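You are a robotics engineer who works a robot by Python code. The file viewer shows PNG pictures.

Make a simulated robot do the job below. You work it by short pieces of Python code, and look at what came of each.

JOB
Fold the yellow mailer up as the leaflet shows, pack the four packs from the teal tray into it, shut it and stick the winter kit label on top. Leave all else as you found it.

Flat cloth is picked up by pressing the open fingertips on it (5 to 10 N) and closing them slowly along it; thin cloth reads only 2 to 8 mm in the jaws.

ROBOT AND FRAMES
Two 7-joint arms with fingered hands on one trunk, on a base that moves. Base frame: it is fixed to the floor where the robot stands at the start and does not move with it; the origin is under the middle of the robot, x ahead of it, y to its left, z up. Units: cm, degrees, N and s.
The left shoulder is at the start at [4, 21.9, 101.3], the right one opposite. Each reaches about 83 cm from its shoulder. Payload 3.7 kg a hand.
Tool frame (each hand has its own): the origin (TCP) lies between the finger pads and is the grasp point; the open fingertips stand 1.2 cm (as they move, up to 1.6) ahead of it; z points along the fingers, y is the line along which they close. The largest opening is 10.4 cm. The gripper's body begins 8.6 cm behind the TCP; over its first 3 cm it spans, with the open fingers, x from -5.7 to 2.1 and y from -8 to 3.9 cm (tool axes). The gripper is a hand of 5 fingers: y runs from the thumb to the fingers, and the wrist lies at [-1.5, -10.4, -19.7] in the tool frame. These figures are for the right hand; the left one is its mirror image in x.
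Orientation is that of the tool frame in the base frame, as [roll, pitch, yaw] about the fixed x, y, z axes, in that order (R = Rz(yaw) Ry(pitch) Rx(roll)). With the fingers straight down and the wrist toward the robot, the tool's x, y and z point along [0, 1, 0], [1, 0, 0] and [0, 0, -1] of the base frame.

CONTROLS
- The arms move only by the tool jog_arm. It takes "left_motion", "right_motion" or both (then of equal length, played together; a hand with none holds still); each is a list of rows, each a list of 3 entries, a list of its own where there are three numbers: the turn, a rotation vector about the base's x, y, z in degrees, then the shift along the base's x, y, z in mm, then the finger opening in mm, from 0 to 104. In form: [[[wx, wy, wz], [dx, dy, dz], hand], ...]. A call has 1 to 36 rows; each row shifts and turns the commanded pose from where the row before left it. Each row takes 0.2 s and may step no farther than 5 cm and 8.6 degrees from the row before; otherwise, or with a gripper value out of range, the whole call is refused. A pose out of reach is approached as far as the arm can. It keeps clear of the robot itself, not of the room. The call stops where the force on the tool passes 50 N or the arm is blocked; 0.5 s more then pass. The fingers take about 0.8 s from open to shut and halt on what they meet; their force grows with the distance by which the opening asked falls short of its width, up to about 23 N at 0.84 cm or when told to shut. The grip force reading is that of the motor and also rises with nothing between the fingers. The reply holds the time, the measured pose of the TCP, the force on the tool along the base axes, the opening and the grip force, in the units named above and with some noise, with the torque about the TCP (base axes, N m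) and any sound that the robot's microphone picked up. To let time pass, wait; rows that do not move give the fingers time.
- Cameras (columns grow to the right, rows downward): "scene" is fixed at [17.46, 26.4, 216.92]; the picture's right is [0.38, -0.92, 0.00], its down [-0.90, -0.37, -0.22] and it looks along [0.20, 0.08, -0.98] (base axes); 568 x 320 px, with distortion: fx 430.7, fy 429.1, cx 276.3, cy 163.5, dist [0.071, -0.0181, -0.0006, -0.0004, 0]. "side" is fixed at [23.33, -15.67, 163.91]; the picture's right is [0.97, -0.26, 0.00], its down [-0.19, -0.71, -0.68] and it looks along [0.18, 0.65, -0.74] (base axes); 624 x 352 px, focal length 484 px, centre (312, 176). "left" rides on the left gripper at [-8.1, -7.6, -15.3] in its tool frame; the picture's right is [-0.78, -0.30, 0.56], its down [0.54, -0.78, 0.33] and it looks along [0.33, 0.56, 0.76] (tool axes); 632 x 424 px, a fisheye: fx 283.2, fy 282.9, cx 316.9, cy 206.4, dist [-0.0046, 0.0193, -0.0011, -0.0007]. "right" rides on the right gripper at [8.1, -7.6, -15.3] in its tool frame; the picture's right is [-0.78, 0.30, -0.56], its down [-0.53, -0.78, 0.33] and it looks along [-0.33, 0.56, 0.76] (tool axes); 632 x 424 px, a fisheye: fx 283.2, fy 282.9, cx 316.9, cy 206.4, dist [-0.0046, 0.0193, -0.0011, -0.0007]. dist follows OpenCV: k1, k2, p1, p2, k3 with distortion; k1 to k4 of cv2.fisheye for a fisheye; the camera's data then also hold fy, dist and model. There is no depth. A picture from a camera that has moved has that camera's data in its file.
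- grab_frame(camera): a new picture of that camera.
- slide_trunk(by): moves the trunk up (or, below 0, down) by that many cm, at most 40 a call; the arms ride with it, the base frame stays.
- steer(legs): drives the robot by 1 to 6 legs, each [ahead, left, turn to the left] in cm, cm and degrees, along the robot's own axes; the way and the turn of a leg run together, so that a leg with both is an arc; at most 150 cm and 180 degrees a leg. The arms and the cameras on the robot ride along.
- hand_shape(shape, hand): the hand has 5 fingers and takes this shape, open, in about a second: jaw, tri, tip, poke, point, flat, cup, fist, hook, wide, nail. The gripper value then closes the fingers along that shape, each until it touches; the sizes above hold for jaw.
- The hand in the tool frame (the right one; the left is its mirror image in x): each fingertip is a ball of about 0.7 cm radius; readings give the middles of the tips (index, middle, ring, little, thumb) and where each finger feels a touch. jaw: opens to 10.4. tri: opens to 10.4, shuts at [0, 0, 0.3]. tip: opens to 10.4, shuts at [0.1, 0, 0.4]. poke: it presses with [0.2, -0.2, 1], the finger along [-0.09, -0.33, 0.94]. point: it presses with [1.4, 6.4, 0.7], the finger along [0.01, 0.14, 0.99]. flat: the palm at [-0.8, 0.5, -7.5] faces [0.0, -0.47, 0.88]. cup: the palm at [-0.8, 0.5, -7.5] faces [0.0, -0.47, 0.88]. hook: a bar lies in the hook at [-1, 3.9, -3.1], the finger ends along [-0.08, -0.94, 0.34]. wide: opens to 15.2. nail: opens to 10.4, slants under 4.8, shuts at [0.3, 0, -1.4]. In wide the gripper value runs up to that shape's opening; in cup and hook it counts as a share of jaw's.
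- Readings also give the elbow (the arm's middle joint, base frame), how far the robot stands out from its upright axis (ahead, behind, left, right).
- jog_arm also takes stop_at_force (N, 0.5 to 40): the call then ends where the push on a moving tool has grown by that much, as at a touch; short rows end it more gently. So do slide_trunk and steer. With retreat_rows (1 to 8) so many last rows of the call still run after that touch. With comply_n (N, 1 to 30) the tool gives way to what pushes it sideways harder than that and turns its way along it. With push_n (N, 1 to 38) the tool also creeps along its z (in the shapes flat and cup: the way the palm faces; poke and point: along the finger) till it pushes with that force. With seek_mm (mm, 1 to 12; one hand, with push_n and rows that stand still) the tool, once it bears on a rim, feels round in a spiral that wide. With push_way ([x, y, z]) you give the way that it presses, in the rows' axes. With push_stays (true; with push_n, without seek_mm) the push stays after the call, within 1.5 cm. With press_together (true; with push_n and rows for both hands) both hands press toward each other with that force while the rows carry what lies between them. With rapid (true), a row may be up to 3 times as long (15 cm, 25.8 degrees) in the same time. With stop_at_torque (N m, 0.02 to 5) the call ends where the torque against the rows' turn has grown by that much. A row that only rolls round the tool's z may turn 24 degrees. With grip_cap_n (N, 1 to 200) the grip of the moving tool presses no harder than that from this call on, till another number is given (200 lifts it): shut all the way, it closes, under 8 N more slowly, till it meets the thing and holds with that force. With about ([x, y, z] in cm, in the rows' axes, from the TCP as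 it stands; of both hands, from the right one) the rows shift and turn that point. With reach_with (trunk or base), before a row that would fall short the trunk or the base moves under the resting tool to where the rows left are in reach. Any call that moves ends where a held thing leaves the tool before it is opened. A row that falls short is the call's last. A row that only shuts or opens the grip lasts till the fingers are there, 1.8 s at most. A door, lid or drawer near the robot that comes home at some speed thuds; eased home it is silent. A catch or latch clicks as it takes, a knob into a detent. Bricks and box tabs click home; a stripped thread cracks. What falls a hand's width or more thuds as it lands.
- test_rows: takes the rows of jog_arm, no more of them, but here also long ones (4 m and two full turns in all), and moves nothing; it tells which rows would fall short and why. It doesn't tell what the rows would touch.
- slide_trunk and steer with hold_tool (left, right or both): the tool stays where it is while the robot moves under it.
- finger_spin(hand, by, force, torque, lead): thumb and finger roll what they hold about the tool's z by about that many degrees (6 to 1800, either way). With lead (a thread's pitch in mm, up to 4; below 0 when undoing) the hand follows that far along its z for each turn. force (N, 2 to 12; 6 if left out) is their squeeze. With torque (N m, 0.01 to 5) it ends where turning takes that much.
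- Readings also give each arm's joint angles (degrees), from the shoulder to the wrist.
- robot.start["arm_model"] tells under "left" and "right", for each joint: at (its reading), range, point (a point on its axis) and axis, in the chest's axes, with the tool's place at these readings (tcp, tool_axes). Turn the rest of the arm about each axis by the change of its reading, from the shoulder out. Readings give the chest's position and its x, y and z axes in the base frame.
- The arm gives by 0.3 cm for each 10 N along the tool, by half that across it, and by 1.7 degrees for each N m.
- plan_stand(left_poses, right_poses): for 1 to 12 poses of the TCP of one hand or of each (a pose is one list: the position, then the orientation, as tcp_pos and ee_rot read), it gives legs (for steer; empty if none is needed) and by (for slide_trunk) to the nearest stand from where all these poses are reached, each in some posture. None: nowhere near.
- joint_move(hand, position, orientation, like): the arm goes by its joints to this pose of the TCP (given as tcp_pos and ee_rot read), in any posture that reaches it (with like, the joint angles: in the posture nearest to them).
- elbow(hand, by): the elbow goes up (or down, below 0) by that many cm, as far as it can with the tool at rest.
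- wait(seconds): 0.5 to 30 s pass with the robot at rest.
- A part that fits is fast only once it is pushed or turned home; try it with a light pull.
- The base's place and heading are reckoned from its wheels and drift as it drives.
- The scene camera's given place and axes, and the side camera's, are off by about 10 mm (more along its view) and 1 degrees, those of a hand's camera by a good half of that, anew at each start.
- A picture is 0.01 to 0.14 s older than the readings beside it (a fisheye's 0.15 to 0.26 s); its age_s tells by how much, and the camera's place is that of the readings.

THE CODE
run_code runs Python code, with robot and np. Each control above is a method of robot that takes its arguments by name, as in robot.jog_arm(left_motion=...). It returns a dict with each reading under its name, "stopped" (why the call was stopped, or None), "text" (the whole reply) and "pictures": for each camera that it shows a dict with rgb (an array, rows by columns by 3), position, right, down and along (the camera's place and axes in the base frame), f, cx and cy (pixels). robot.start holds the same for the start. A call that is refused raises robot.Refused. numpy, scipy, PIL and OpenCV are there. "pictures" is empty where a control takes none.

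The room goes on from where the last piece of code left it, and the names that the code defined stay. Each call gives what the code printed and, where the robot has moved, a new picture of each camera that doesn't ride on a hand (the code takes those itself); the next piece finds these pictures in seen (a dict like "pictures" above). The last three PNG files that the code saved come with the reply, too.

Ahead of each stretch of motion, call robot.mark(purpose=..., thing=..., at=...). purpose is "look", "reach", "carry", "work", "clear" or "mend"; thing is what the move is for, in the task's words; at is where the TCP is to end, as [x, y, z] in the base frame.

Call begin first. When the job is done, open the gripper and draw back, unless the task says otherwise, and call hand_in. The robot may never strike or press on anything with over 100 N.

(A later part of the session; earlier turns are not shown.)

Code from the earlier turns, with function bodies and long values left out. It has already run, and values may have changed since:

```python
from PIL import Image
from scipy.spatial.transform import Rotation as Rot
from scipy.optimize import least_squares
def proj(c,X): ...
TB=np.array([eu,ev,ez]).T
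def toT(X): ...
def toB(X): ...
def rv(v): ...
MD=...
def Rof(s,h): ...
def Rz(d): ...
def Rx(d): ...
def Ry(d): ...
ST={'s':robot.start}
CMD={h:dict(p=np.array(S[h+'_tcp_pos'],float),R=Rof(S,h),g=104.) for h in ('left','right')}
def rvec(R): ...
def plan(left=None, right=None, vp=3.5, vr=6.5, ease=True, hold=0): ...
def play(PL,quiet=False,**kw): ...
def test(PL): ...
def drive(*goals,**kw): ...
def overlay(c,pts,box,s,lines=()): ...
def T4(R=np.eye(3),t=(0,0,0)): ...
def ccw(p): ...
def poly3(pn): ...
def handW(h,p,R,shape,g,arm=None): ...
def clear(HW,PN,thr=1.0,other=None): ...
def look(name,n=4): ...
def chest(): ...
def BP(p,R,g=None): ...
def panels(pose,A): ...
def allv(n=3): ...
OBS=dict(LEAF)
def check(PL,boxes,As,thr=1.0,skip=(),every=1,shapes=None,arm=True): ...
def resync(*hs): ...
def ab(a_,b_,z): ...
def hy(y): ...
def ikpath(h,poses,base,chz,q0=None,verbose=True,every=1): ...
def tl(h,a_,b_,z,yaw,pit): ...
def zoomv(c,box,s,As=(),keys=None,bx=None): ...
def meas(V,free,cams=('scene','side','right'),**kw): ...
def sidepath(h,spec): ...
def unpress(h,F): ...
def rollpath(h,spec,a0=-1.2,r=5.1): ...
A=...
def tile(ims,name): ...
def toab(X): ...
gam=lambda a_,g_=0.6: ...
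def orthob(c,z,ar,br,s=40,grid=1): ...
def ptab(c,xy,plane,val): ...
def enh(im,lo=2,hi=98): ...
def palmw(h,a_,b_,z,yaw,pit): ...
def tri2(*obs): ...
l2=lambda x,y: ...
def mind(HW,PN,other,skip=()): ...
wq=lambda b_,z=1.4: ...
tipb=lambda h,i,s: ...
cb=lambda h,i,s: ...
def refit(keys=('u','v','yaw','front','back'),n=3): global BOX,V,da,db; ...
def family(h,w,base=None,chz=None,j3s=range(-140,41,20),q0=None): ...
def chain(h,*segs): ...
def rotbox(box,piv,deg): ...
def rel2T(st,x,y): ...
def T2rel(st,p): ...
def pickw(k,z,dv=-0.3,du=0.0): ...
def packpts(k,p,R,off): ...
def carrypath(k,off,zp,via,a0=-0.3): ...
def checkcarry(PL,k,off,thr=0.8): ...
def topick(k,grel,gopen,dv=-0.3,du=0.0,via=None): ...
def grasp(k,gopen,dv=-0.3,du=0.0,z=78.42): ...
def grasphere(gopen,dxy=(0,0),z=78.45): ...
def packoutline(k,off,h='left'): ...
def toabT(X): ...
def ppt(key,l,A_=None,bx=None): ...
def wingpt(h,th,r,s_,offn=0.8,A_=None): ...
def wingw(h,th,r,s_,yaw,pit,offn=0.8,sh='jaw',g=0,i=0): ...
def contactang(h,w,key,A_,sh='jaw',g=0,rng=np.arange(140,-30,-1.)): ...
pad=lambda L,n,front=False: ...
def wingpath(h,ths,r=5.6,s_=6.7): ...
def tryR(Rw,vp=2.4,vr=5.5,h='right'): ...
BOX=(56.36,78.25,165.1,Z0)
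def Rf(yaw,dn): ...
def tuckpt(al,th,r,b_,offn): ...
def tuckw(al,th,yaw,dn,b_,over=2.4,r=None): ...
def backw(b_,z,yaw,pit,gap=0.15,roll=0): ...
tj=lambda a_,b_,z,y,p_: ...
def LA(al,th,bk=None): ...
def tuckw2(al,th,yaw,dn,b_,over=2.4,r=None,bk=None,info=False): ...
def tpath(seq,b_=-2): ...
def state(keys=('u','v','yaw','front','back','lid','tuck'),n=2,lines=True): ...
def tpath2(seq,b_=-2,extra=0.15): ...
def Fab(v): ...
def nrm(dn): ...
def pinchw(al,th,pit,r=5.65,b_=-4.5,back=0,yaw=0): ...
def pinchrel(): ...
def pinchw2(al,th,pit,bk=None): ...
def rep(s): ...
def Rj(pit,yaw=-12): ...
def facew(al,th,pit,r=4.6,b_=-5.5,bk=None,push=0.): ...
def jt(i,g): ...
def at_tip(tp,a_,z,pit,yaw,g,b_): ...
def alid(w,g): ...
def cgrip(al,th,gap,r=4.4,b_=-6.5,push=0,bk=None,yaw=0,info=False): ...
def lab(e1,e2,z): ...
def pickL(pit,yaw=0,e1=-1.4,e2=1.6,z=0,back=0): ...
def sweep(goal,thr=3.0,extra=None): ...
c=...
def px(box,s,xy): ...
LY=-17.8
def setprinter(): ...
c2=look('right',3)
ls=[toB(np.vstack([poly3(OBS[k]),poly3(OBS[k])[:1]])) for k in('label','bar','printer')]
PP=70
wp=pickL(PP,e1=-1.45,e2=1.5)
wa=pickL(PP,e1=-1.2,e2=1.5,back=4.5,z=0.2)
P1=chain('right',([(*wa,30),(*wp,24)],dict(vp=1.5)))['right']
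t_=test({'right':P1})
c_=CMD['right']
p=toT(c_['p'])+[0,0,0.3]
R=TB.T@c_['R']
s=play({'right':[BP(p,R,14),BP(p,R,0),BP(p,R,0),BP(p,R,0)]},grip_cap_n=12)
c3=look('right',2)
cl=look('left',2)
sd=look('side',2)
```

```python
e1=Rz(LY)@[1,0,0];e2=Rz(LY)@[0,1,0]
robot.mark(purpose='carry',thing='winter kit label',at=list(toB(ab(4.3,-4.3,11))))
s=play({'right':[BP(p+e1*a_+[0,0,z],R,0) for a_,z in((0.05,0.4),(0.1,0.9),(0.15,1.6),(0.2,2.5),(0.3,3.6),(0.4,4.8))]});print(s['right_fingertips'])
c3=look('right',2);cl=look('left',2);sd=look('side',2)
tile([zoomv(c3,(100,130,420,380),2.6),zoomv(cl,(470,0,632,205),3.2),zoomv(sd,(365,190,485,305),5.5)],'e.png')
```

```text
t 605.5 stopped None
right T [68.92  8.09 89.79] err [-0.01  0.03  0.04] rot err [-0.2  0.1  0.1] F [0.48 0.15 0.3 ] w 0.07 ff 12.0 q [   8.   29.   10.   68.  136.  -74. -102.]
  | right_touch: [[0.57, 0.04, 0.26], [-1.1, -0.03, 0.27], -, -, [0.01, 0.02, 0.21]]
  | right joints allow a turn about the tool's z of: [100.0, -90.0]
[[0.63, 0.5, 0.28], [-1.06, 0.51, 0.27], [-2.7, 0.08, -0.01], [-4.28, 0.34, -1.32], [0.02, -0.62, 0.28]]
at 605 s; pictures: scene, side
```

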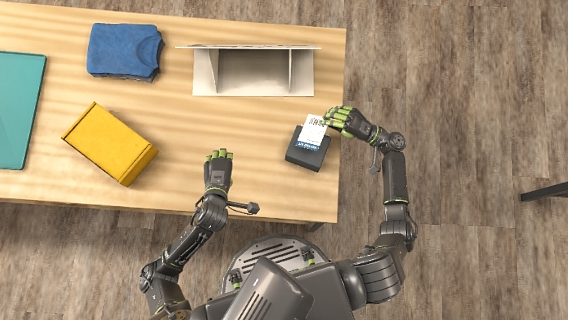

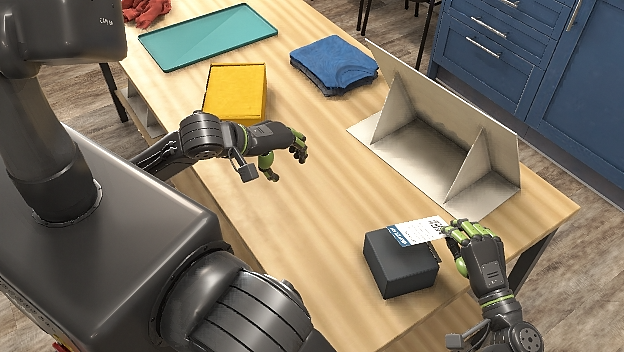

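View /workdir/runs/start0/e.png

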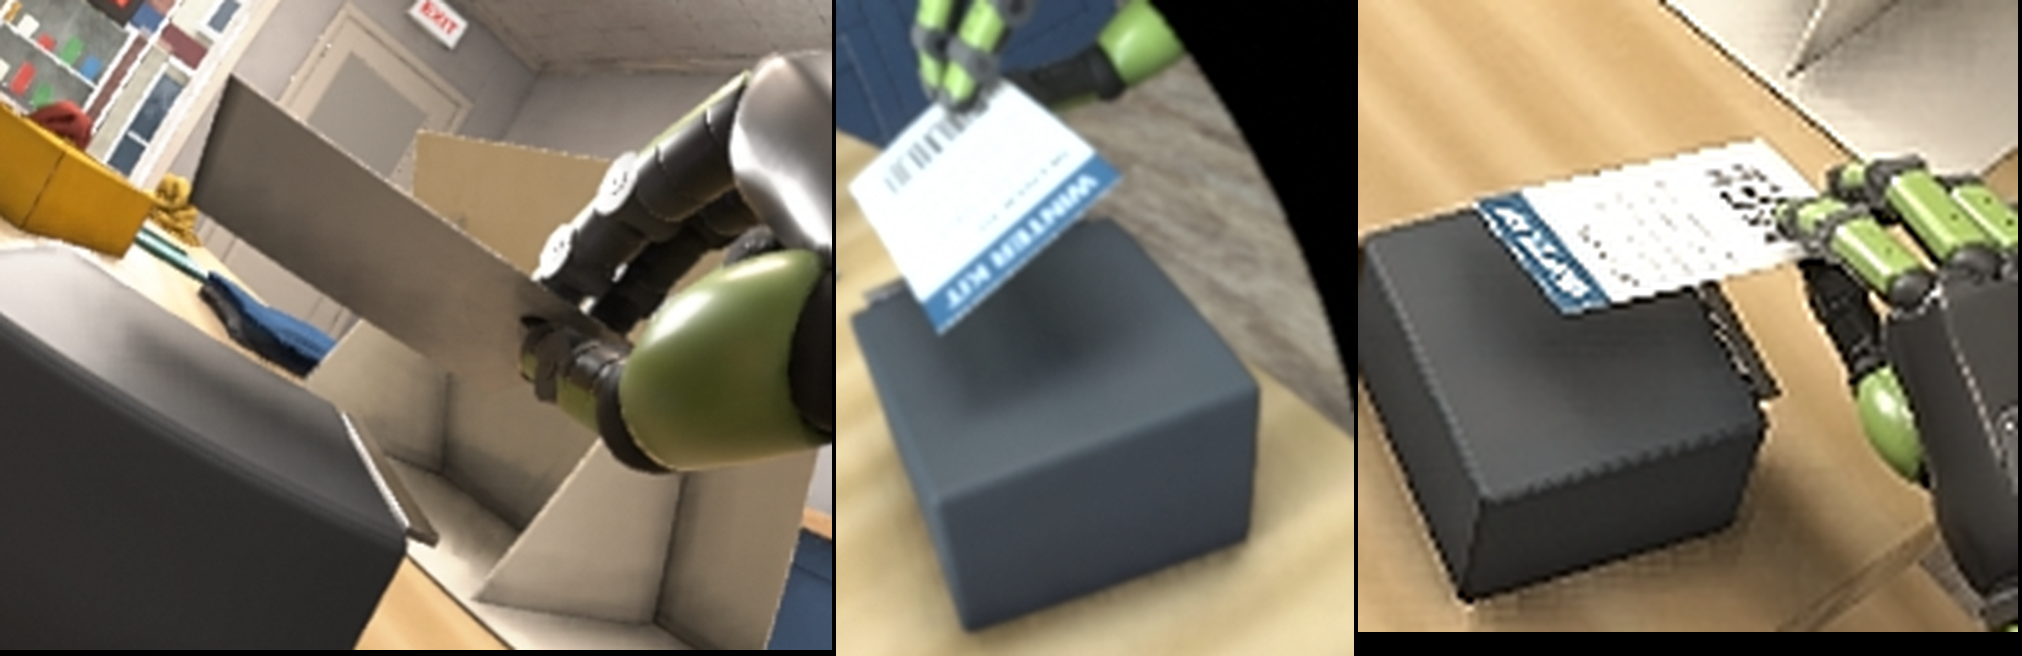

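```python
LL,LW=11.46,7.64
LCN={'fr':[0,0,0],'fl':[0,LW,0],'nl':[-LL,LW,0],'nr':[-LL,0,0]}
obs=[(cl,'fl',px((470,0),3.2,(13,183))),(cl,'nl',px((470,0),3.2,(105,335))),(cl,'nr',px((470,0),3.2,(288,177))),(cl,'fr',px((470,0),3.2,(174,80))),
     (c3,'nr',px((100,130),2.6,(232,72))),(c3,'nl',px((100,130),2.6,(189,200))),(c3,'fl',px((100,130),2.6,(437,368)))]
s=ST['s'];pH=toT(np.array(s['right_tcp_pos']));RH=TB.T@Rof(s,'right')
RL0=np.array([[-1,0,0],[0,0,1],[0,1,0]],float)   # label e1,e2,normal in the tool frame (columns): -x, +z, +y
def labpose(x): return np.array([-1.45,0,0.28-1.5])+x[:3],RL0@rv(np.radians(x[3:]))
def lres(x):
    t,Q=labpose(x);r_=[(proj(cam,toB(pH+RH@(t+Q@LCN[k])))[0]-uv)*(1 if cam is c3 else .7) for cam,k,uv in obs]
    n=Q[:,2];return np.r_[np.concatenate(r_),(np.array([0,0,.25])-t)@n*30,x[:3]*1.5]
r_=least_squares(lres,np.zeros(6));print(r_.x.round(2),r_.fun.round(1));LT,LQ=labpose(r_.x)
def labcorners(p,R): return np.array([p+R@(LT+LQ@LCN[k]) for k in('fr','fl','nl','nr')])
print(labcorners(pH,RH).round(2));L_=toB(labcorners(pH,RH));L_=[np.vstack([L_,L_[:1]])]
tile([overlay(c3,[],(100,130,420,380),2.6,L_),overlay(cl,[],(470,0,632,205),3.2,L_),overlay(sd,[],(365,190,485,305),5.5,L_)],'f.png')
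```

```text
[ 0.05 -0.1   0.87  0.99  4.24  3.14] [-2.   3.9 -0.5 -1.   0.5 -0.6 -8.  -0.3 -3.1  0.6 -5.2 -7.3  8.8  7.5 -0.4  0.1 -0.2  1.3]
[[70.14  7.32 89.81]
 [71.94 14.32 87.32]
 [60.97 17.5  88.35]
 [59.18 10.5  90.84]]
at 605 s; pictures: none, as the robot has not moved
```

View /workdir/runs/start0/f.png

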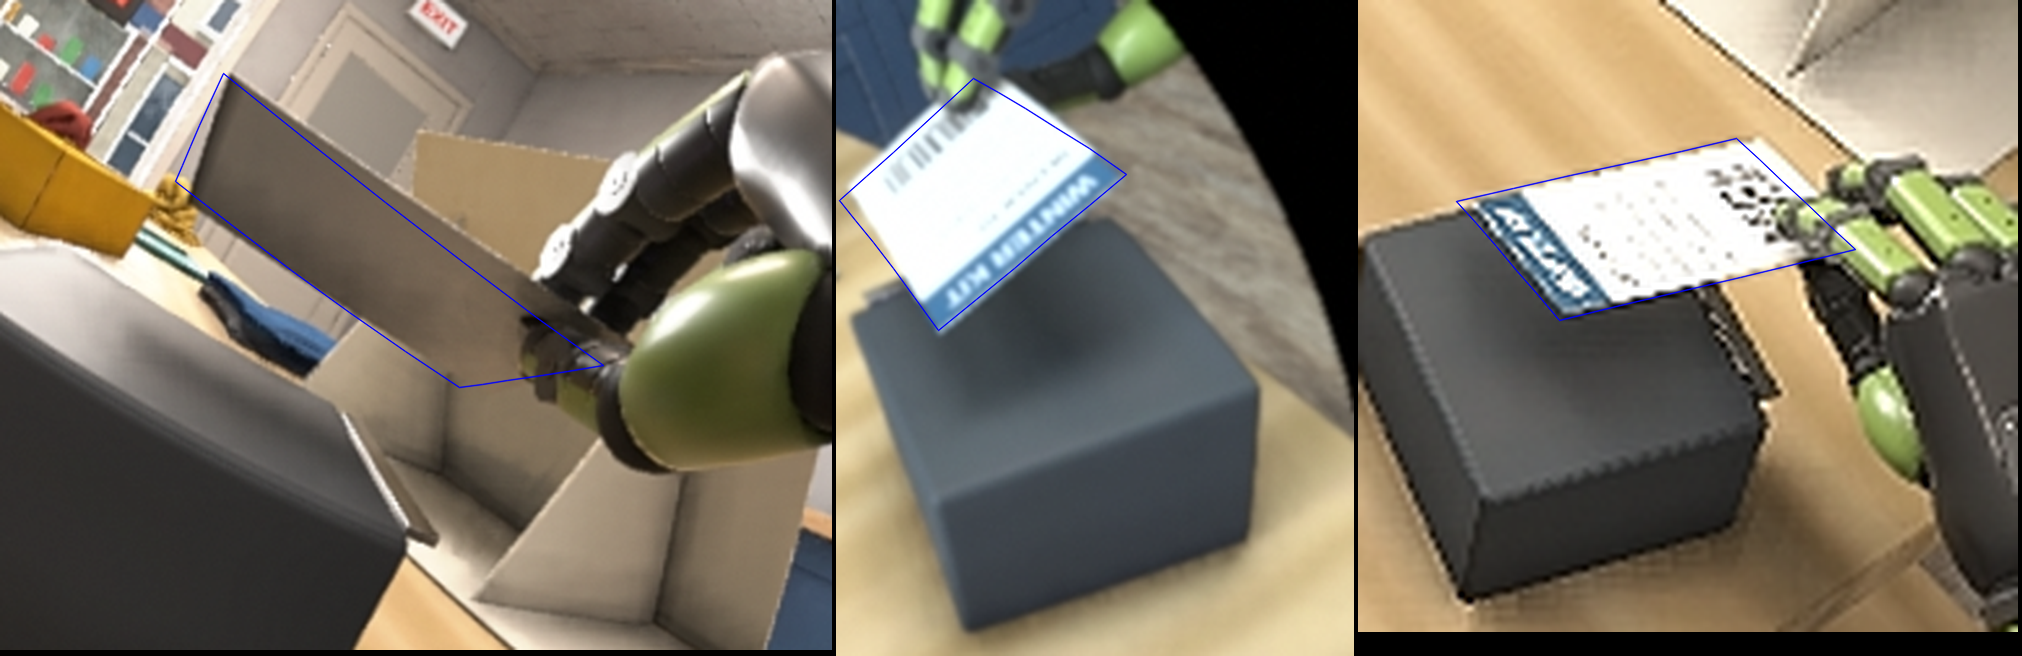

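```python
print(LT,LQ,LCN)
V=allv(3)
tile([V['scene']['rgb'],V['side']['rgb']],'a.png')
tile([V['left']['rgb'],V['right']['rgb']],'b.png')
```

```text
[-1.4  -0.1  -0.35] [[-1.    0.05 -0.07]
 [-0.07  0.02  1.  ]
 [ 0.06  1.   -0.02]] {'fr': [0, 0, 0], 'fl': [0, 7.64, 0], 'nl': [-11.46, 7.64, 0], 'nr': [-11.46, 0, 0]}
at 605 s; pictures: a.png, b.png
```

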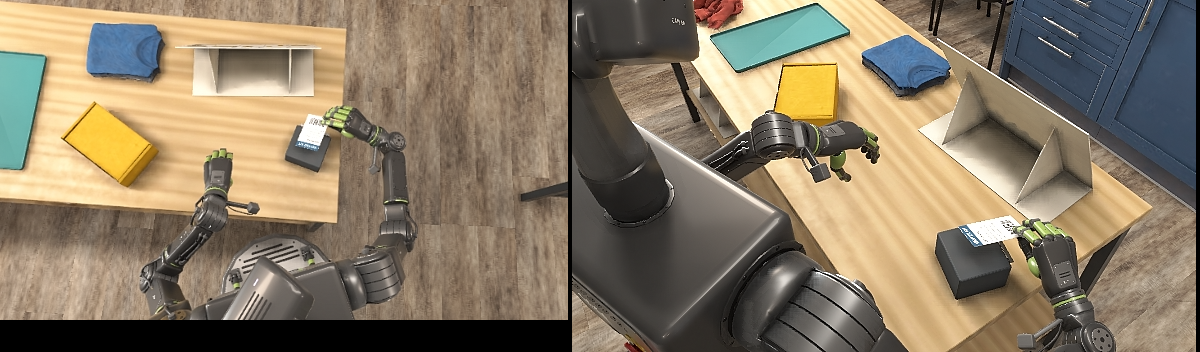

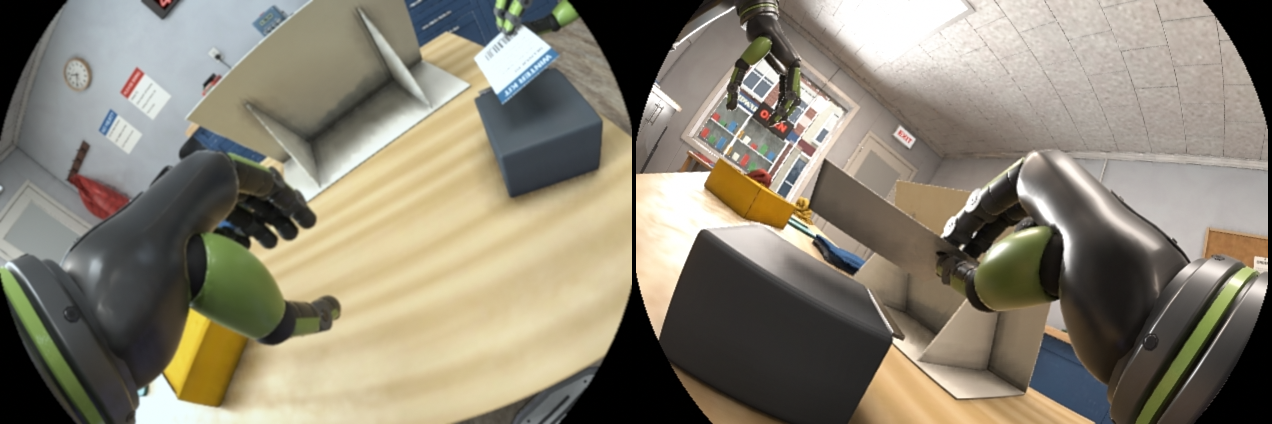

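```python
BASE,CHZ=chest();print(BASE,CHZ,BOX,A)
s=ST['s'];pR=toT(s['right_tcp_pos']);RR=TB.T@Rof(s,'right')
C=labcorners(pR,RR);print(C.round(2))
print('tips',np.round(s['right_fingertips'],2),s['right_gripper_width'],s.get('right_touch'))
ZL=8.0
def label_pose(roll,ca=0,cb=-2,lift=0):
    # label frame wanted: long axis along a, left edge on the lid, rolled so that the right edge is up
    Qw=Rz(hy(0))@Rx(-roll)
    R=Qw@LQ.T
    fl=ab(ca+5.73,cb+3.82,ZL+lift)
    p=fl-R@(LT+LQ@LCN['fl'])
    return p,R
for roll in (20,23,26,29):
    p,R=label_pose(roll)
    PN={**panels(BOX,A),**OBS}
    print(roll,toabT(p).round(2),[toabT(x).round(1) for x in labcorners(p,R)])
    for g in (0,12):
        HW=handW('right',p,R,'jaw',g);print('   ',g,clear(HW,PN,2.5))
```

```text
(np.float64(12.249859141881878), np.float64(18.5522977284231), np.float64(20.320873202654496)) 118.86 (np.float64(59.79386746179751), np.float64(76.82033743146695), np.float64(146.1716670446553), 76.9) {'front': np.float64(89.34780560528456), 'back': np.float64(89.52537620136577), 'lid': np.float64(89.611696173654), 'tuck': 86, 'feP': 90, 'feM': 90, 'beP': 90, 'beM': 90, 'sideP': 90, 'sideM': 90, 'rollP': 180, 'rollM': 180, 'wingP': 88, 'wingM': 86.5, 'rx': 0, 'ry': 0, 'dz': 0}
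[[70.14  7.32 89.81]
 [71.94 14.32 87.32]
 [60.97 17.5  88.35]
 [59.18 10.5  90.84]]
tips [[ 0.63  0.5   0.28]
 [-1.06  0.51  0.27]
 [-2.7   0.08 -0.01]
 [-4.28  0.34 -1.32]
 [ 0.02 -0.62  0.28]] 0.07 [[0.57, 0.04, 0.26], [-1.1, -0.03, 0.27], None, None, [0.01, 0.02, 0.21]]
20 [ 4.35 -4.96 10.46] [array([ 5.7, -5.4, 10.6]), array([5.7, 1.8, 8. ]), array([-5.7,  1.8,  8. ]), array([-5.7, -5.4, 10.6])]
    0 ['thumb1~back 2.4', 'thumb1~lid -0.3', 'thumb1~beP 1.0', 'thumb1~wingP 0.2', 'thumb1~sideP 0.7', 'thumb1~topP 0.4', 'thumb1~innerP 0.4']
    12 ['thumb1~back 2.3', 'thumb1~lid -0.6', 'thumb1~beP 0.7', 'thumb1~wingP -0.1', 'thumb1~sideP 0.4', 'thumb1~topP 0.1', 'thumb1~innerP 0.1']
23 [ 4.35 -4.83 10.81] [array([ 5.7, -5.2, 11. ]), array([5.7, 1.8, 8. ]), array([-5.7,  1.8,  8. ]), array([-5.7, -5.2, 11. ])]
    0 ['thumb1~lid 0.3', 'thumb1~beP 1.6', 'thumb1~wingP 0.8', 'thumb1~sideP 1.3', 'thumb1~topP 1.1', 'thumb1~innerP 1.1']
    12 ['thumb1~back 2.4', 'thumb1~lid 0.0', 'thumb1~beP 1.3', 'thumb1~wingP 0.5', 'thumb1~sideP 1.0', 'thumb1~topP 0.7', 'thumb1~innerP 0.7']
26 [ 4.35 -4.67 11.15] [array([ 5.7, -5. , 11.3]), array([5.7, 1.8, 8. ]), array([-5.7,  1.8,  8. ]), array([-5.7, -5. , 11.3])]
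    0 ['thumb1~lid 0.9', 'thumb1~beP 2.2', 'thumb1~wingP 1.4', 'thumb1~sideP 2.0', 'thumb1~topP 1.7', 'thumb1~innerP 1.7']
    12 ['thumb2~lid 0.6', 'thumb1~beP 1.9', 'thumb1~wingP 1.0', 'thumb1~sideP 1.6', 'thumb1~topP 1.3', 'thumb1~innerP 1.3']
29 [ 4.35 -4.5  11.49] [array([ 5.7, -4.9, 11.7]), array([5.7, 1.8, 8. ]), array([-5.7,  1.8,  8. ]), array([-5.7, -4.9, 11.7])]
    0 ['thumb2~lid 1.5', 'thumb1~wingP 2.0', 'thumb1~topP 2.3', 'thumb1~innerP 2.3']
    12 ['thumb2~lid 1.1', 'thumb1~beP 2.4', 'thumb1~wingP 1.6', 'thumb1~sideP 2.2', 'thumb1~topP 1.9', 'thumb1~innerP 1.9']
at 605 s; pictures: none, as the robot has not moved
```

```python
pP,RP=label_pose(27)
print(toabT(pP),np.round(RP,2))
gL=40
# left: index and thumb on a line along the label's left edge
def left_hold(z,g=gL,a_=-1.2,b_=0.9,pit=0):
    i0,t0=jt(0,g),jt(4,g);d=i0-t0;yw=np.degrees(np.arctan2(d[0],d[1]))
    R=Rj(pit,-yw);m=(i0+t0)/2
    return ab(a_,b_,z)-R@m,R,g
pL,RL,_=left_hold(9.2)
print([toabT(pL+RL@jt(i,gL)).round(2) for i in range(5)])
for base in [(11,58,10),(11,62,5),(11,66,5),(11,70,0),(11,70,5),(11,76,0),(9,70,5)]:
    o=[]
    for h,(p,R) in (('right',(pP,RP)),('left',(pL,RL))):
        p0=toT(s[h+'_tcp_pos']);R0=TB.T@Rof(s,h)
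        Q=Rz(base[2]-BASE[2]);p0=Q@(p0-[BASE[0],BASE[1],0])+[base[0],base[1],0];R0=Q@R0
        ps=[(p0+(p-p0)*f,Rot.from_rotvec(rvec(R@R0.T)*f).as_matrix()@R0) for f in np.linspace(0,1,8)] if 'Rot' in globals() else None
        if ps is None:
            from scipy.spatial.transform import Rotation as Rot
            ps=[(p0+(p-p0)*f,Rot.from_rotvec(rvec(R@R0.T)*f).as_matrix()@R0) for f in np.linspace(0,1,8)]
        r=ikpath(h,ps,base,CHZ,s[h+'_joint angles'],False)[-1]
        print(base,h,r[0].round(),np.round(r[1],1),'elbow',r[2][3].round(),'move %.0f cm %.0f deg'%(np.linalg.norm(p-p0),np.degrees(np.linalg.norm(rvec(R@R0.T)))))
print(MD['right']['rng'],MD['left']['rng'])
```

```text
[ 4.35 -4.61 11.27] [[-0.82  0.2   0.54]
 [ 0.57  0.43  0.7 ]
 [-0.09  0.88 -0.47]]
[array([1.54, 0.9 , 9.15]), array([1.37, 2.59, 9.1 ]), array([1.27, 4.23, 9.51]), array([ 1.13,  5.72, 10.98]), array([-3.94,  0.9 ,  9.25])]
(11, 58, 10) right [   5.    2.  -19.   91.  103.  -27. -101.] [0. 0.] elbow [24. 37. 87.] move 33 cm 12 deg
(11, 58, 10) left [ 35.  28. -36. 101.  43. -75.   2.] [0. 0.] elbow [26. 97. 97.] move 14 cm 25 deg
(11, 62, 5) right [   7.    4.  -19.   90.  104.  -32. -100.] [0. 0.] elbow [23. 40. 88.] move 34 cm 10 deg
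(11, 62, 5) left [ 32.  29. -35. 106.  39. -77.   9.] [0. 0.] elbow [ 28. 100.  96.] move 14 cm 22 deg
(11, 66, 5) right [  5.   8. -16.  92. 107. -35. -99.] [0. 0.] elbow [22. 41. 88.] move 30 cm 10 deg
(11, 66, 5) left [ 33.  24. -38. 106.  34. -79.  12.] [0. 0.] elbow [ 29. 101.  95.] move 11 cm 22 deg
(11, 70, 0) right [  8.   9. -16.  89. 109. -40. -99.] [0. 0.] elbow [21. 44. 88.] move 30 cm 10 deg
(11, 70, 0) left [ 31.  24. -37. 109.  29. -81.  18.] [0. 0.] elbow [ 32. 103.  95.] move 11 cm 19 deg
(11, 70, 5) right [  4.  11. -12.  94. 110. -39. -99.] [0. 0.] elbow [21. 43. 88.] move 26 cm 10 deg
(11, 70, 5) left [ 34.  19. -41. 104.  29. -80.  15.] [0. 0.] elbow [ 31. 103.  95.] move 10 cm 22 deg
(11, 76, 0) right [  6.  14. -11.  90. 114. -46. -99.] [0. 0.] elbow [20. 47. 88.] move 24 cm 10 deg
(11, 76, 0) left [ 34.  15. -42. 105.  23. -83.  21.] [0. 0.] elbow [ 33. 105.  94.] move 10 cm 19 deg
(9, 70, 5) right [   7.   11.  -12.   89.  111.  -40. -100.] [0. 0.] elbow [21. 43. 88.] move 26 cm 10 deg
(9, 70, 5) left [ 37.  17. -41.  99.  30. -79.  13.] [0. 0.] elbow [ 30. 102.  95.] move 11 cm 22 deg
[[ -66.  170.]
 [ -23.  147.]
 [-147.  147.]
 [   2.  144.]
 [-164.  164.]
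 [-115.  115.]
 [-172.  172.]] [[ -66.  170.]
 [ -23.  147.]
 [-147.  147.]
 [   2.  144.]
 [-164.  164.]
 [-115.  115.]
 [-172.  172.]]
at 605 s; pictures: none, as the robot has not moved
```

```python
GOAL=(11,64,5)
def rel(p,R,frm=GOAL,to=None):
    to=to or BASE;Q=Rz(to[2]-frm[2]);return Q@(p-[frm[0],frm[1],0])+[to[0],to[1],0],Q@R
pH,RH=rel(pP+[0,0,4.5],RP)
l_=left_hold(15.5,a_=-3,b_=5.5);pLh,RLh=rel(l_[0],l_[1])
print(pH,pLh)
resync('left','right')
pL0=toT(CMD['left']['p']);RL0=TB.T@CMD['left']['R'];pR0=toT(CMD['right']['p']);RR0=TB.T@CMD['right']['R']
sl=lambda A_,B_,f:Rot.from_rotvec(rvec(B_@A_.T)*f).as_matrix()@A_
wR=[BP(pR0+[-0.5,1.0,3.6],sl(RR0,RH,.6),0),BP(np.r_[(pR0*.55+pH*.45)[:2],94.2],RH,0),BP(pH,RH,0)]
wL=[BP(pL0+(pLh-pL0)*.25,sl(RL0,RLh,.25),46),BP(pL0+(pLh-pL0)*.7,sl(RL0,RLh,.7),43),BP(pLh,RLh,gL)]
PL=plan(left=wL,right=wR,vp=3.0)
print(len(PL['right']));print(test(PL))
OBS_label=OBS.pop('label',None)
arms=check(PL,BOX,A,thr=2.0)
for i,(p,R,g) in enumerate(PL['right']):
    C=labcorners(toT(p),TB.T@R);hw=handW('left',toT(PL['left'][i][0]),TB.T@PL['left'][i][1],'jaw',PL['left'][i][2])
    G=np.array([C[0]+(C[1]-C[0])*x+(C[3]-C[0])*y for x in np.linspace(0,1,6) for y in np.linspace(0,1,8)])
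    print(i,toT(p).round(1),'low %.1f'%C[:,2].min(),'to left hand %.1f'%(np.linalg.norm(G[:,None]-hw[0][None],axis=2)-hw[1]).min())
print(OBS.keys())
```

```text
[58.58 38.06 92.67] [54.93 50.26 92.71]
13
every row is in reach
left fingertips at the last pose, as now bent (base frame): [[38.8, 65.2, 92.3], [38.6, 66.9, 92.3], [38.5, 68.6, 92.7], [38.5, 70.1, 93.9], [32.5, 65.0, 92.4]]
right fingertips at the last pose, as now bent (base frame): [[42.4, 55.5, 92.9], [44.1, 55.5, 93.0], [45.7, 55.0, 93.0], [47.2, 54.1, 93.9], [43.0, 54.9, 92.0]]
0 [68.7  8.4 91.1] low 88.4 to left hand 20.2
1 [68.4  9.2 93.4] low 90.4 to left hand 21.0
2 [67.5 12.  93.6] low 90.6 to left hand 19.2
3 [66.5 14.8 93.8] low 90.7 to left hand 17.5
4 [65.6 17.6 93.9] low 90.8 to left hand 15.9
5 [64.6 20.4 94.1] low 90.9 to left hand 14.3
6 [63.7 23.2 94. ] low 90.8 to left hand 12.5
7 [62.7 26.  93.8] low 90.5 to left hand 10.5
8 [61.8 28.8 93.5] low 90.3 to left hand 8.8
9 [60.8 31.6 93.3] low 90.0 to left hand 7.2
10 [59.8 34.4 93. ] low 89.7 to left hand 5.8
11 [59.  36.8 92.8] low 89.5 to left hand 4.6
12 [58.6 38.1 92.7] low 89.4 to left hand 4.1
dict_keys(['leaf', 'standbase', 'printer', 'sweater', 'tray', 'prfar', 'prright', 'bar'])
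at 605 s; pictures: scene, side
```

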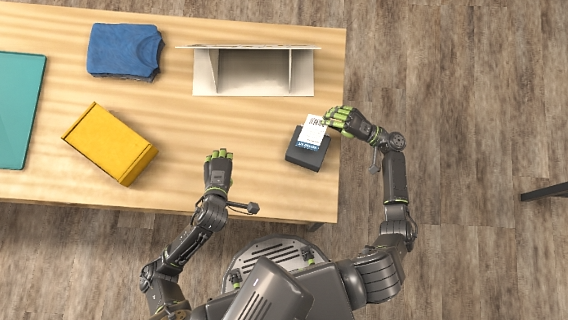

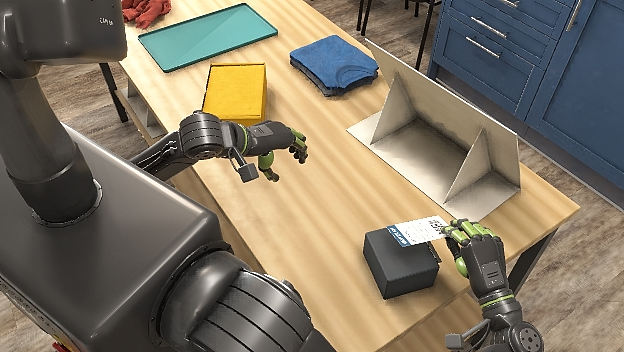

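```python
robot.mark(purpose='carry',thing='winter kit label',at=toB(pP).round(1).tolist())
s=play(PL)
print(s['right_touch'] if 'right_touch' in s else None)
print(sweep(GOAL,3.0))
V=allv(3)
tile([V['left']['rgb'],V['right']['rgb']],'b.png')
```

```text
t 609.1 stopped None
left T [54.94 50.2  92.6 ] err [ 0.02 -0.06 -0.11] rot err [-0.   0.1  0.3] F [-0.66  0.86 -0.8 ] w 4.13 ff 0.1 q [ 38.  30. -29. 107.  45. -85.   7.]
right T [58.68 37.91 92.62] err [ 0.1  -0.15 -0.05] rot err [-0.  -0.1  0. ] F [ 0.15 -0.48  0.4 ] w 0.01 ff 12.0 q [  9.  13. -23. 100. 100. -26. -85.]
  | right_touch: [[0.6, -0.04, 0.3], [-1.02, -0.03, 0.24], -, -, [-0.04, 0.09, 0.22]]
  | left joints allow a turn about the tool's z of: [180.0, -60.0]
  | right joints allow a turn about the tool's z of: [10.0, -300.0]
[[0.6, -0.04, 0.3], [-1.02, -0.03, 0.24], None, None, [-0.04, 0.09, 0.22]]
([np.float64(8.84), np.float64(45.14), np.float64(-15.5)], [])
at 609 s; pictures: scene, side, b.png
```

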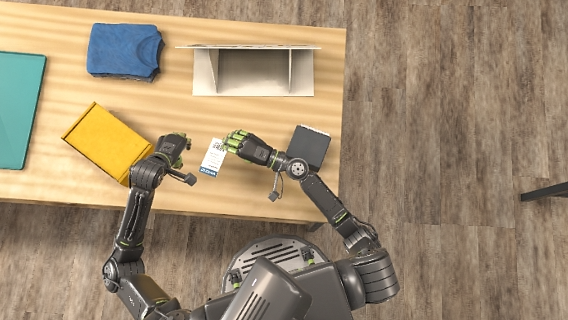

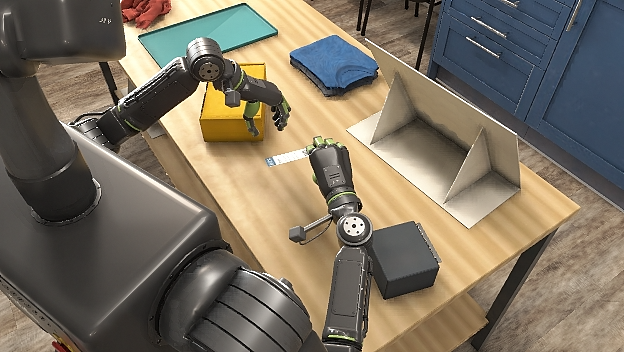

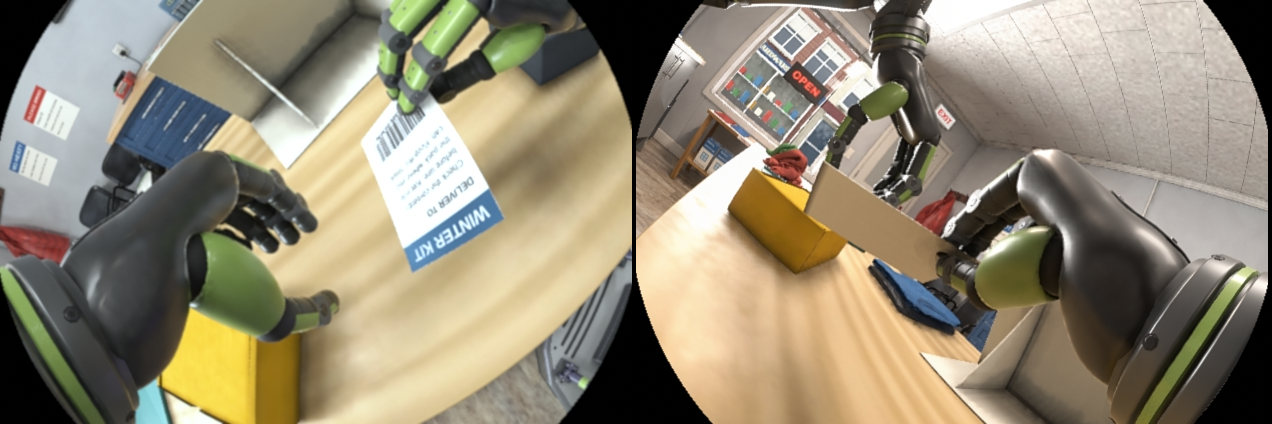

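```python
V1=V;S1=ST['s']
s=drive(GOAL)
BASE,CHZ=chest();print(BASE,CHZ)
V=allv(4);V2=V;S2=s
tile([V['left']['rgb'],V['right']['rgb']],'b.png')
```

```text
[[np.float64(8.84), np.float64(45.14), np.float64(-15.5)]] -> [11.47 63.5   5.3 ]
t 612.4 stopped None
left T [60.91 83.15 92.72] err [0. 0. 0.] rot err [0. 0. 0.] F [-0.34  0.54 -0.4 ] w 4.13 ff 0.1 q [ 38.  30. -29. 107.  45. -85.   7.]
right T [61.33 70.33 92.51] err [0. 0. 0.] rot err [0. 0. 0.] F [-0.24  1.14  1.1 ] w 0.01 ff 11.4 q [  9.  12. -23. 100. 100. -26. -85.]
  | right_touch: [[0.49, 0.03, 0.28], [-1.06, 0.03, 0.25], -, -, [0.01, 0.03, 0.28]]
(np.float64(11.592043536322812), np.float64(63.741748694650646), np.float64(5.26843942890163)) 118.78
at 612 s; pictures: scene, side, b.png
```

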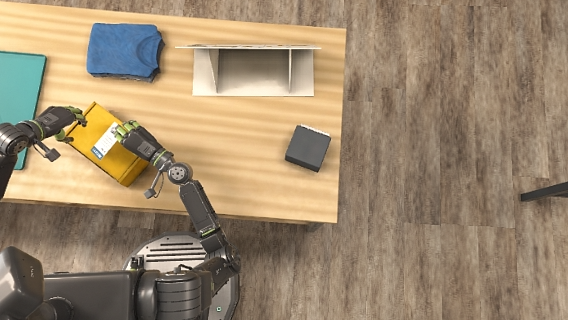

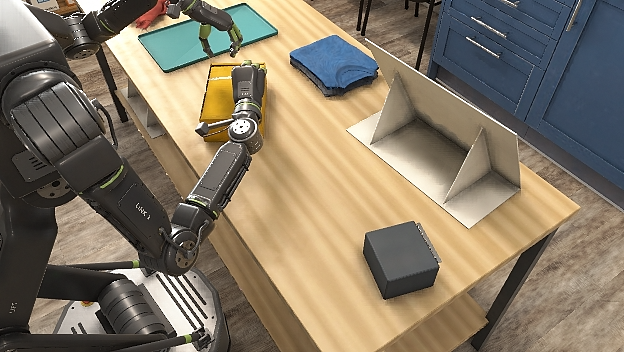

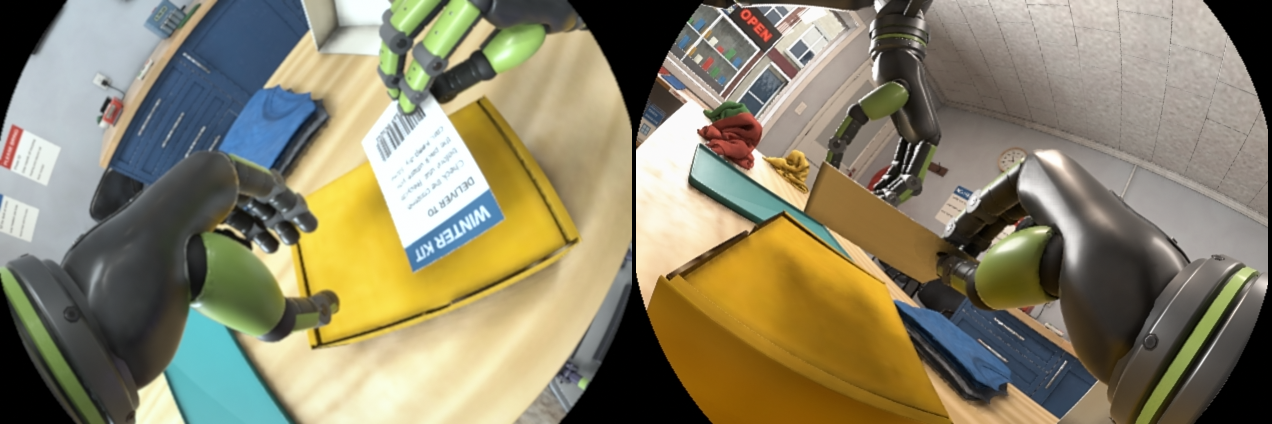

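```python
import os,glob
print(sorted([(os.path.basename(f)) for f in glob.glob('/workdir/runs/start0/*')])[:200] if os.path.exists('/workdir/runs/start0') else os.listdir('.'))
refit(('u','v','yaw'),4);print(BOX)
s=ST['s'];pR=toT(s['right_tcp_pos']);RR=TB.T@Rof(s,'right');C=labcorners(pR,RR)
print([toabT(x).round(2) for x in C])
def ov(c,box,s_,C):
    ls=[np.vstack([toB(poly3(p)),toB(poly3(p))[:1]]) for k,p in panels(BOX,A).items() if k in('lid','front','sideP','sideM')]+[toB(np.vstack([C,C[:1]]))]
    return overlay(c,[],box,s_,ls)
tile([ov(V['left'],(270,50,600,370),3,C)],'a.png')
tile([ov(V['right'],(10,140,350,424),3,C)],'b.png')
tile([ov(V['scene'],(50,90,170,200),6,C),ov(V['side'],(190,50,290,160),6,C)],'c.png')
```

```text
['a.png', 'b.png', 'c.png', 'd.png', 'e.png', 'f.png', 'hands.png', 'l.png', 'leaf.png', 'now.json', 'o1.png', 'o2.png', 'o3.png', 'pics', 'printed.txt', 'r.png', 'scene.png', 'side.png', 'v.png']
u=60.4(0.0) v=77.3(0.1) yaw=146.6(0.3) cost 2026
(np.float64(60.44625191495623), np.float64(77.28905875766596), np.float64(146.57105000694958), 76.9)
[array([ 5.95, -5.7 , 15.81]), array([ 5.96,  1.1 , 12.33]), array([-5.5 ,  1.11, 12.31]), array([-5.51, -5.69, 15.8 ])]
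at 612 s; pictures: a.png, b.png, c.png
```

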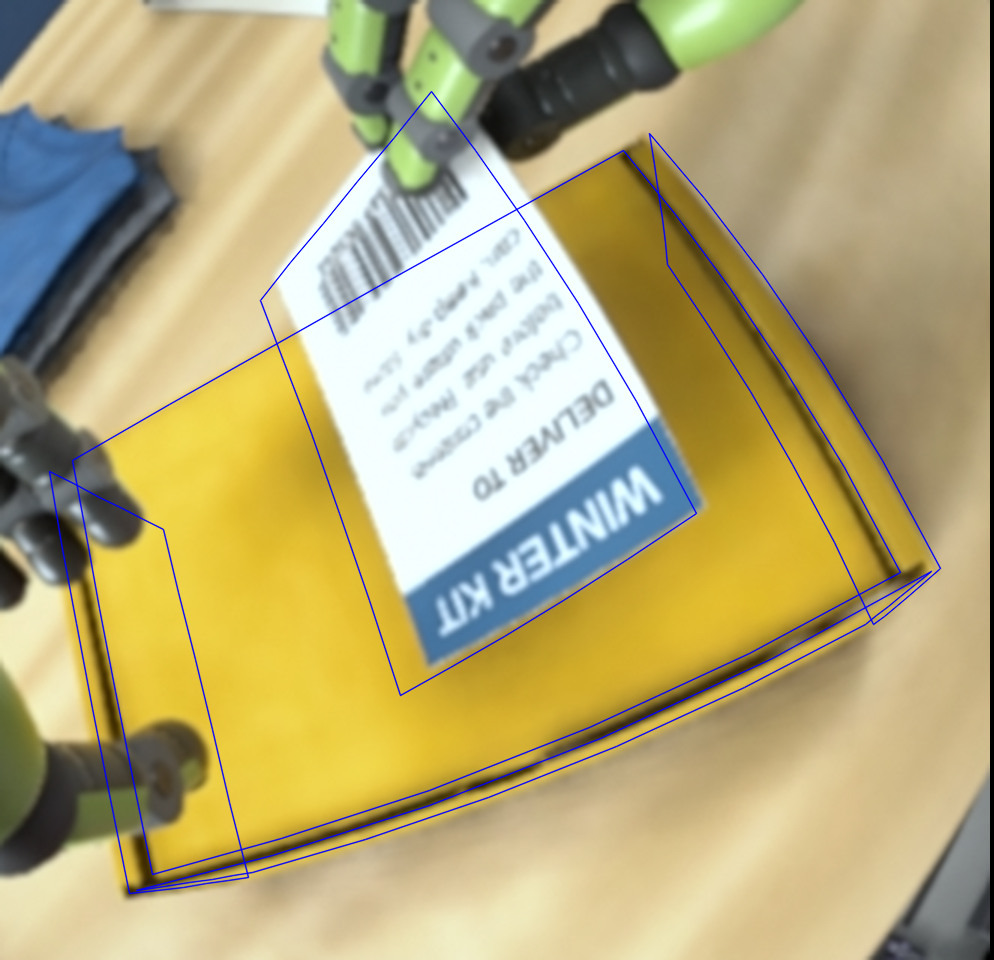

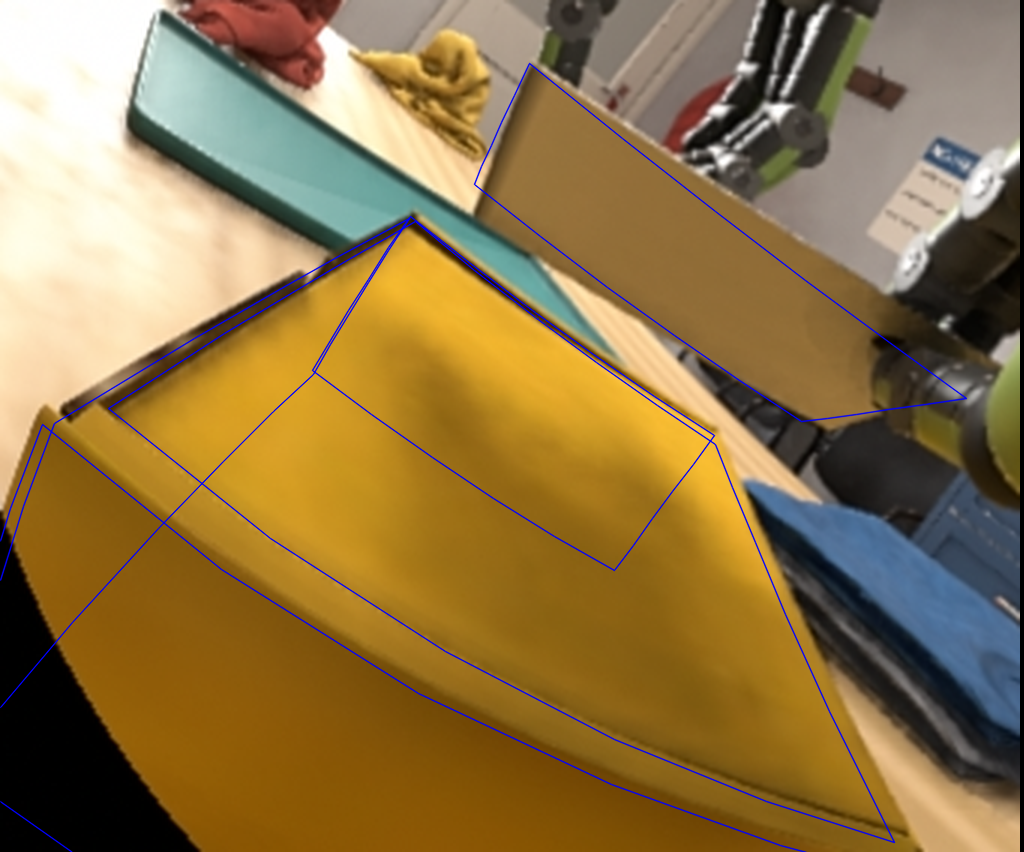

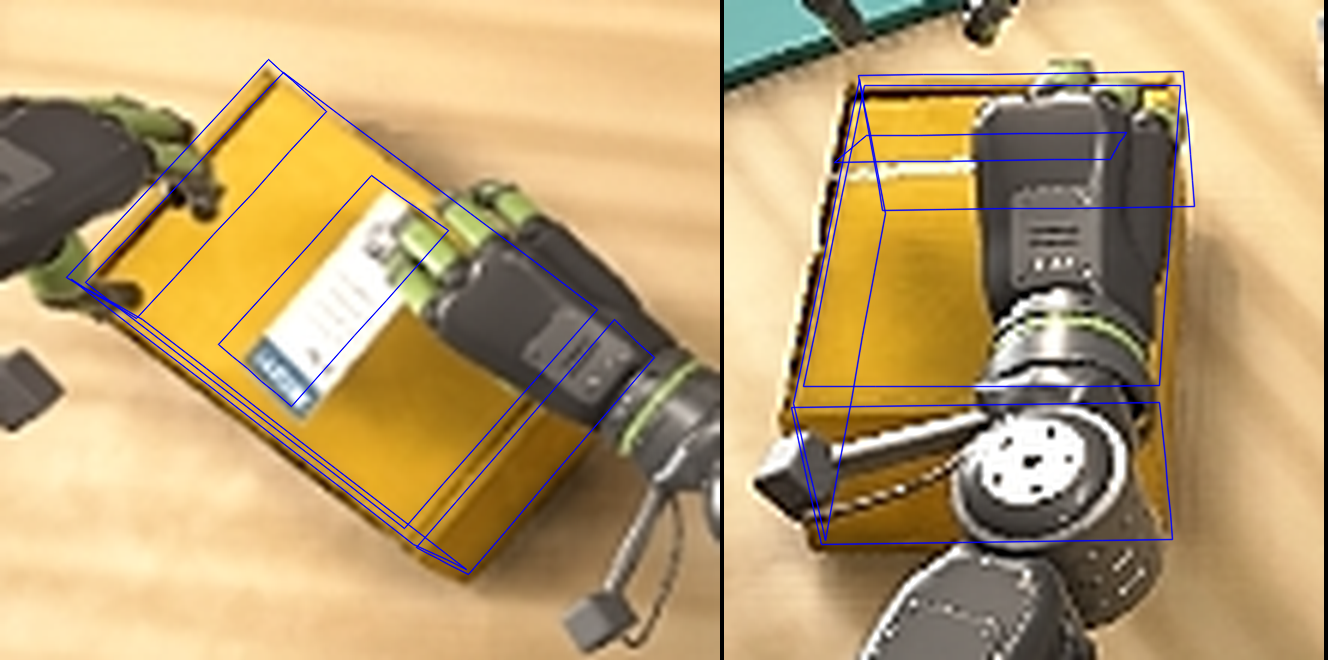

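View /workdir/runs/start0/leaf.png

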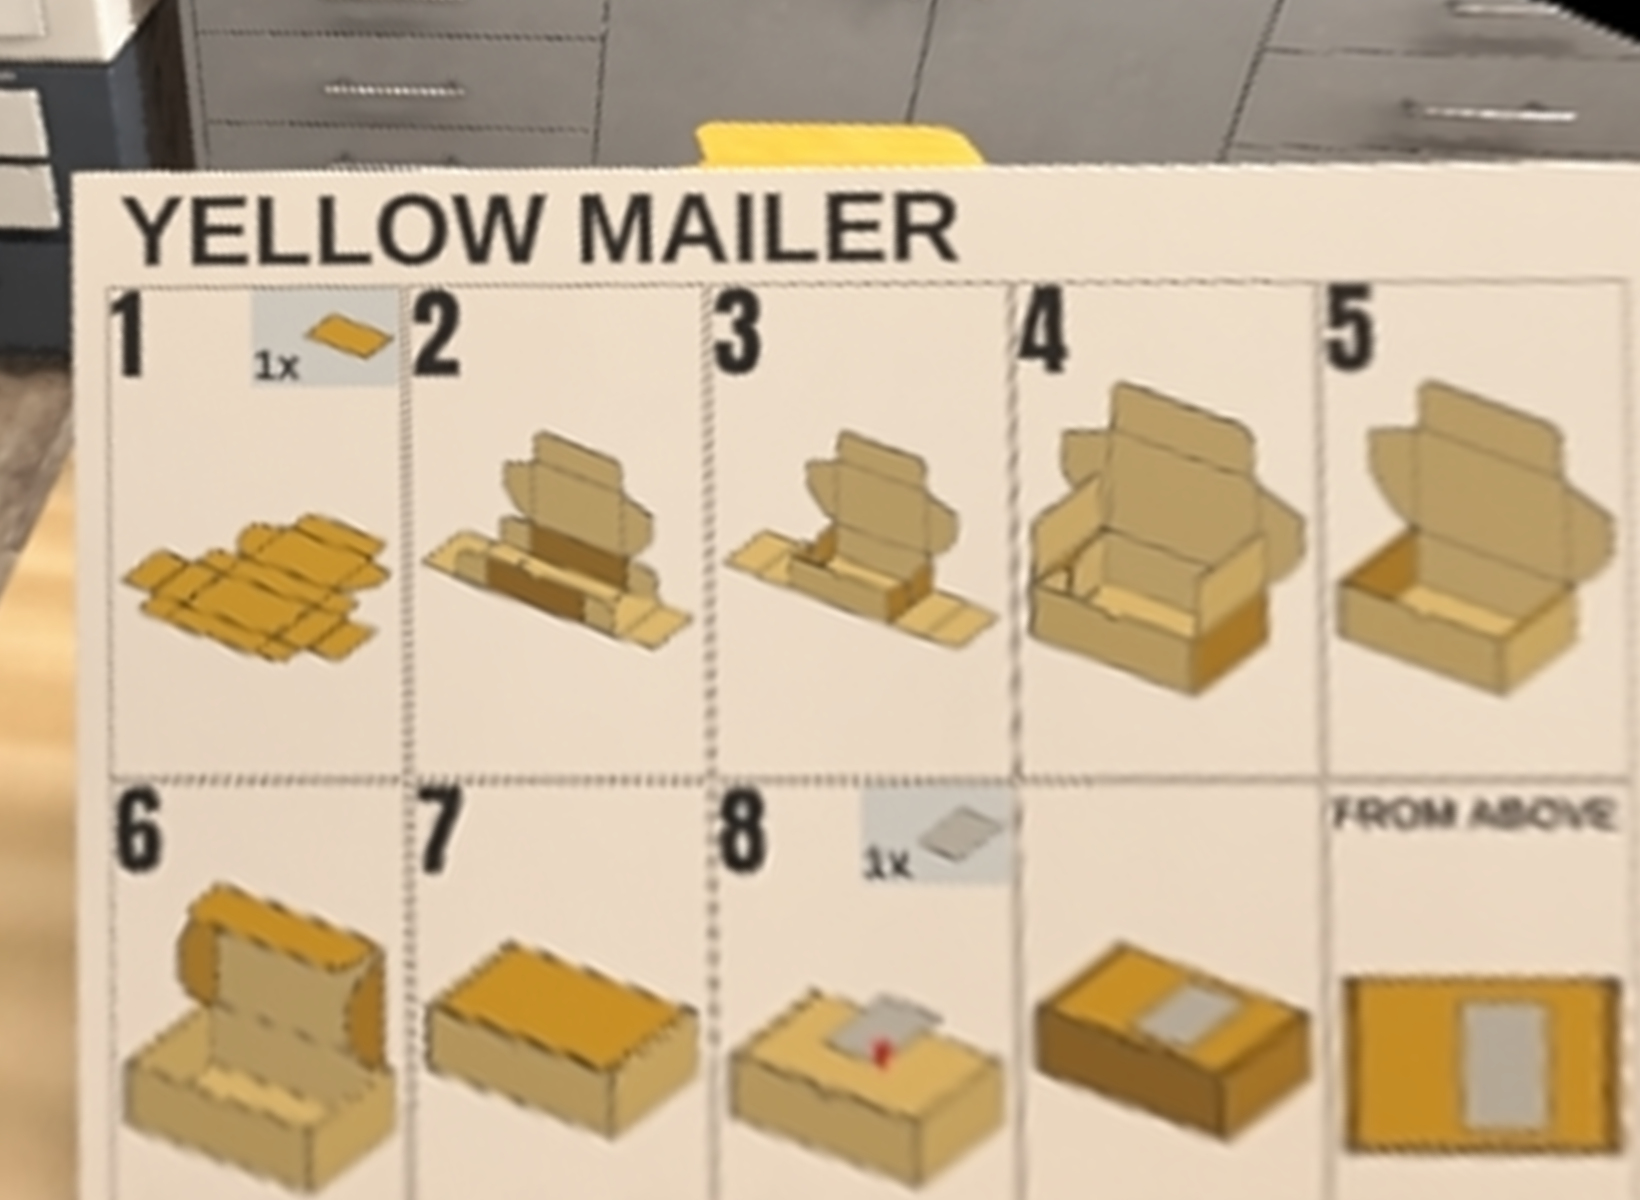

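```python
def crop(c,box,s_): return np.array(Image.fromarray(c['rgb']).crop(box).resize((int((box[2]-box[0])*s_),int((box[3]-box[1])*s_)),Image.BICUBIC))
Image.fromarray(crop(V['left'],(345,70,520,285),5)).save('a.png')
Image.fromarray(crop(V['right'],(155,150,355,300),6)).save('b.png')
Image.fromarray(crop(V1['scene'],(185,120,245,190),12)).save('c.png')
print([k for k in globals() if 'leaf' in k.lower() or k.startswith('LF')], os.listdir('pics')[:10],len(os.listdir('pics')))
```

```text
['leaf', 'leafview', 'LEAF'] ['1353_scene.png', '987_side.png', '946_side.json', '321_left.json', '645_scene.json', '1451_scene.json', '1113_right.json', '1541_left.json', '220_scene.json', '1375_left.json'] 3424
at 612 s; pictures: a.png, b.png, c.png
```

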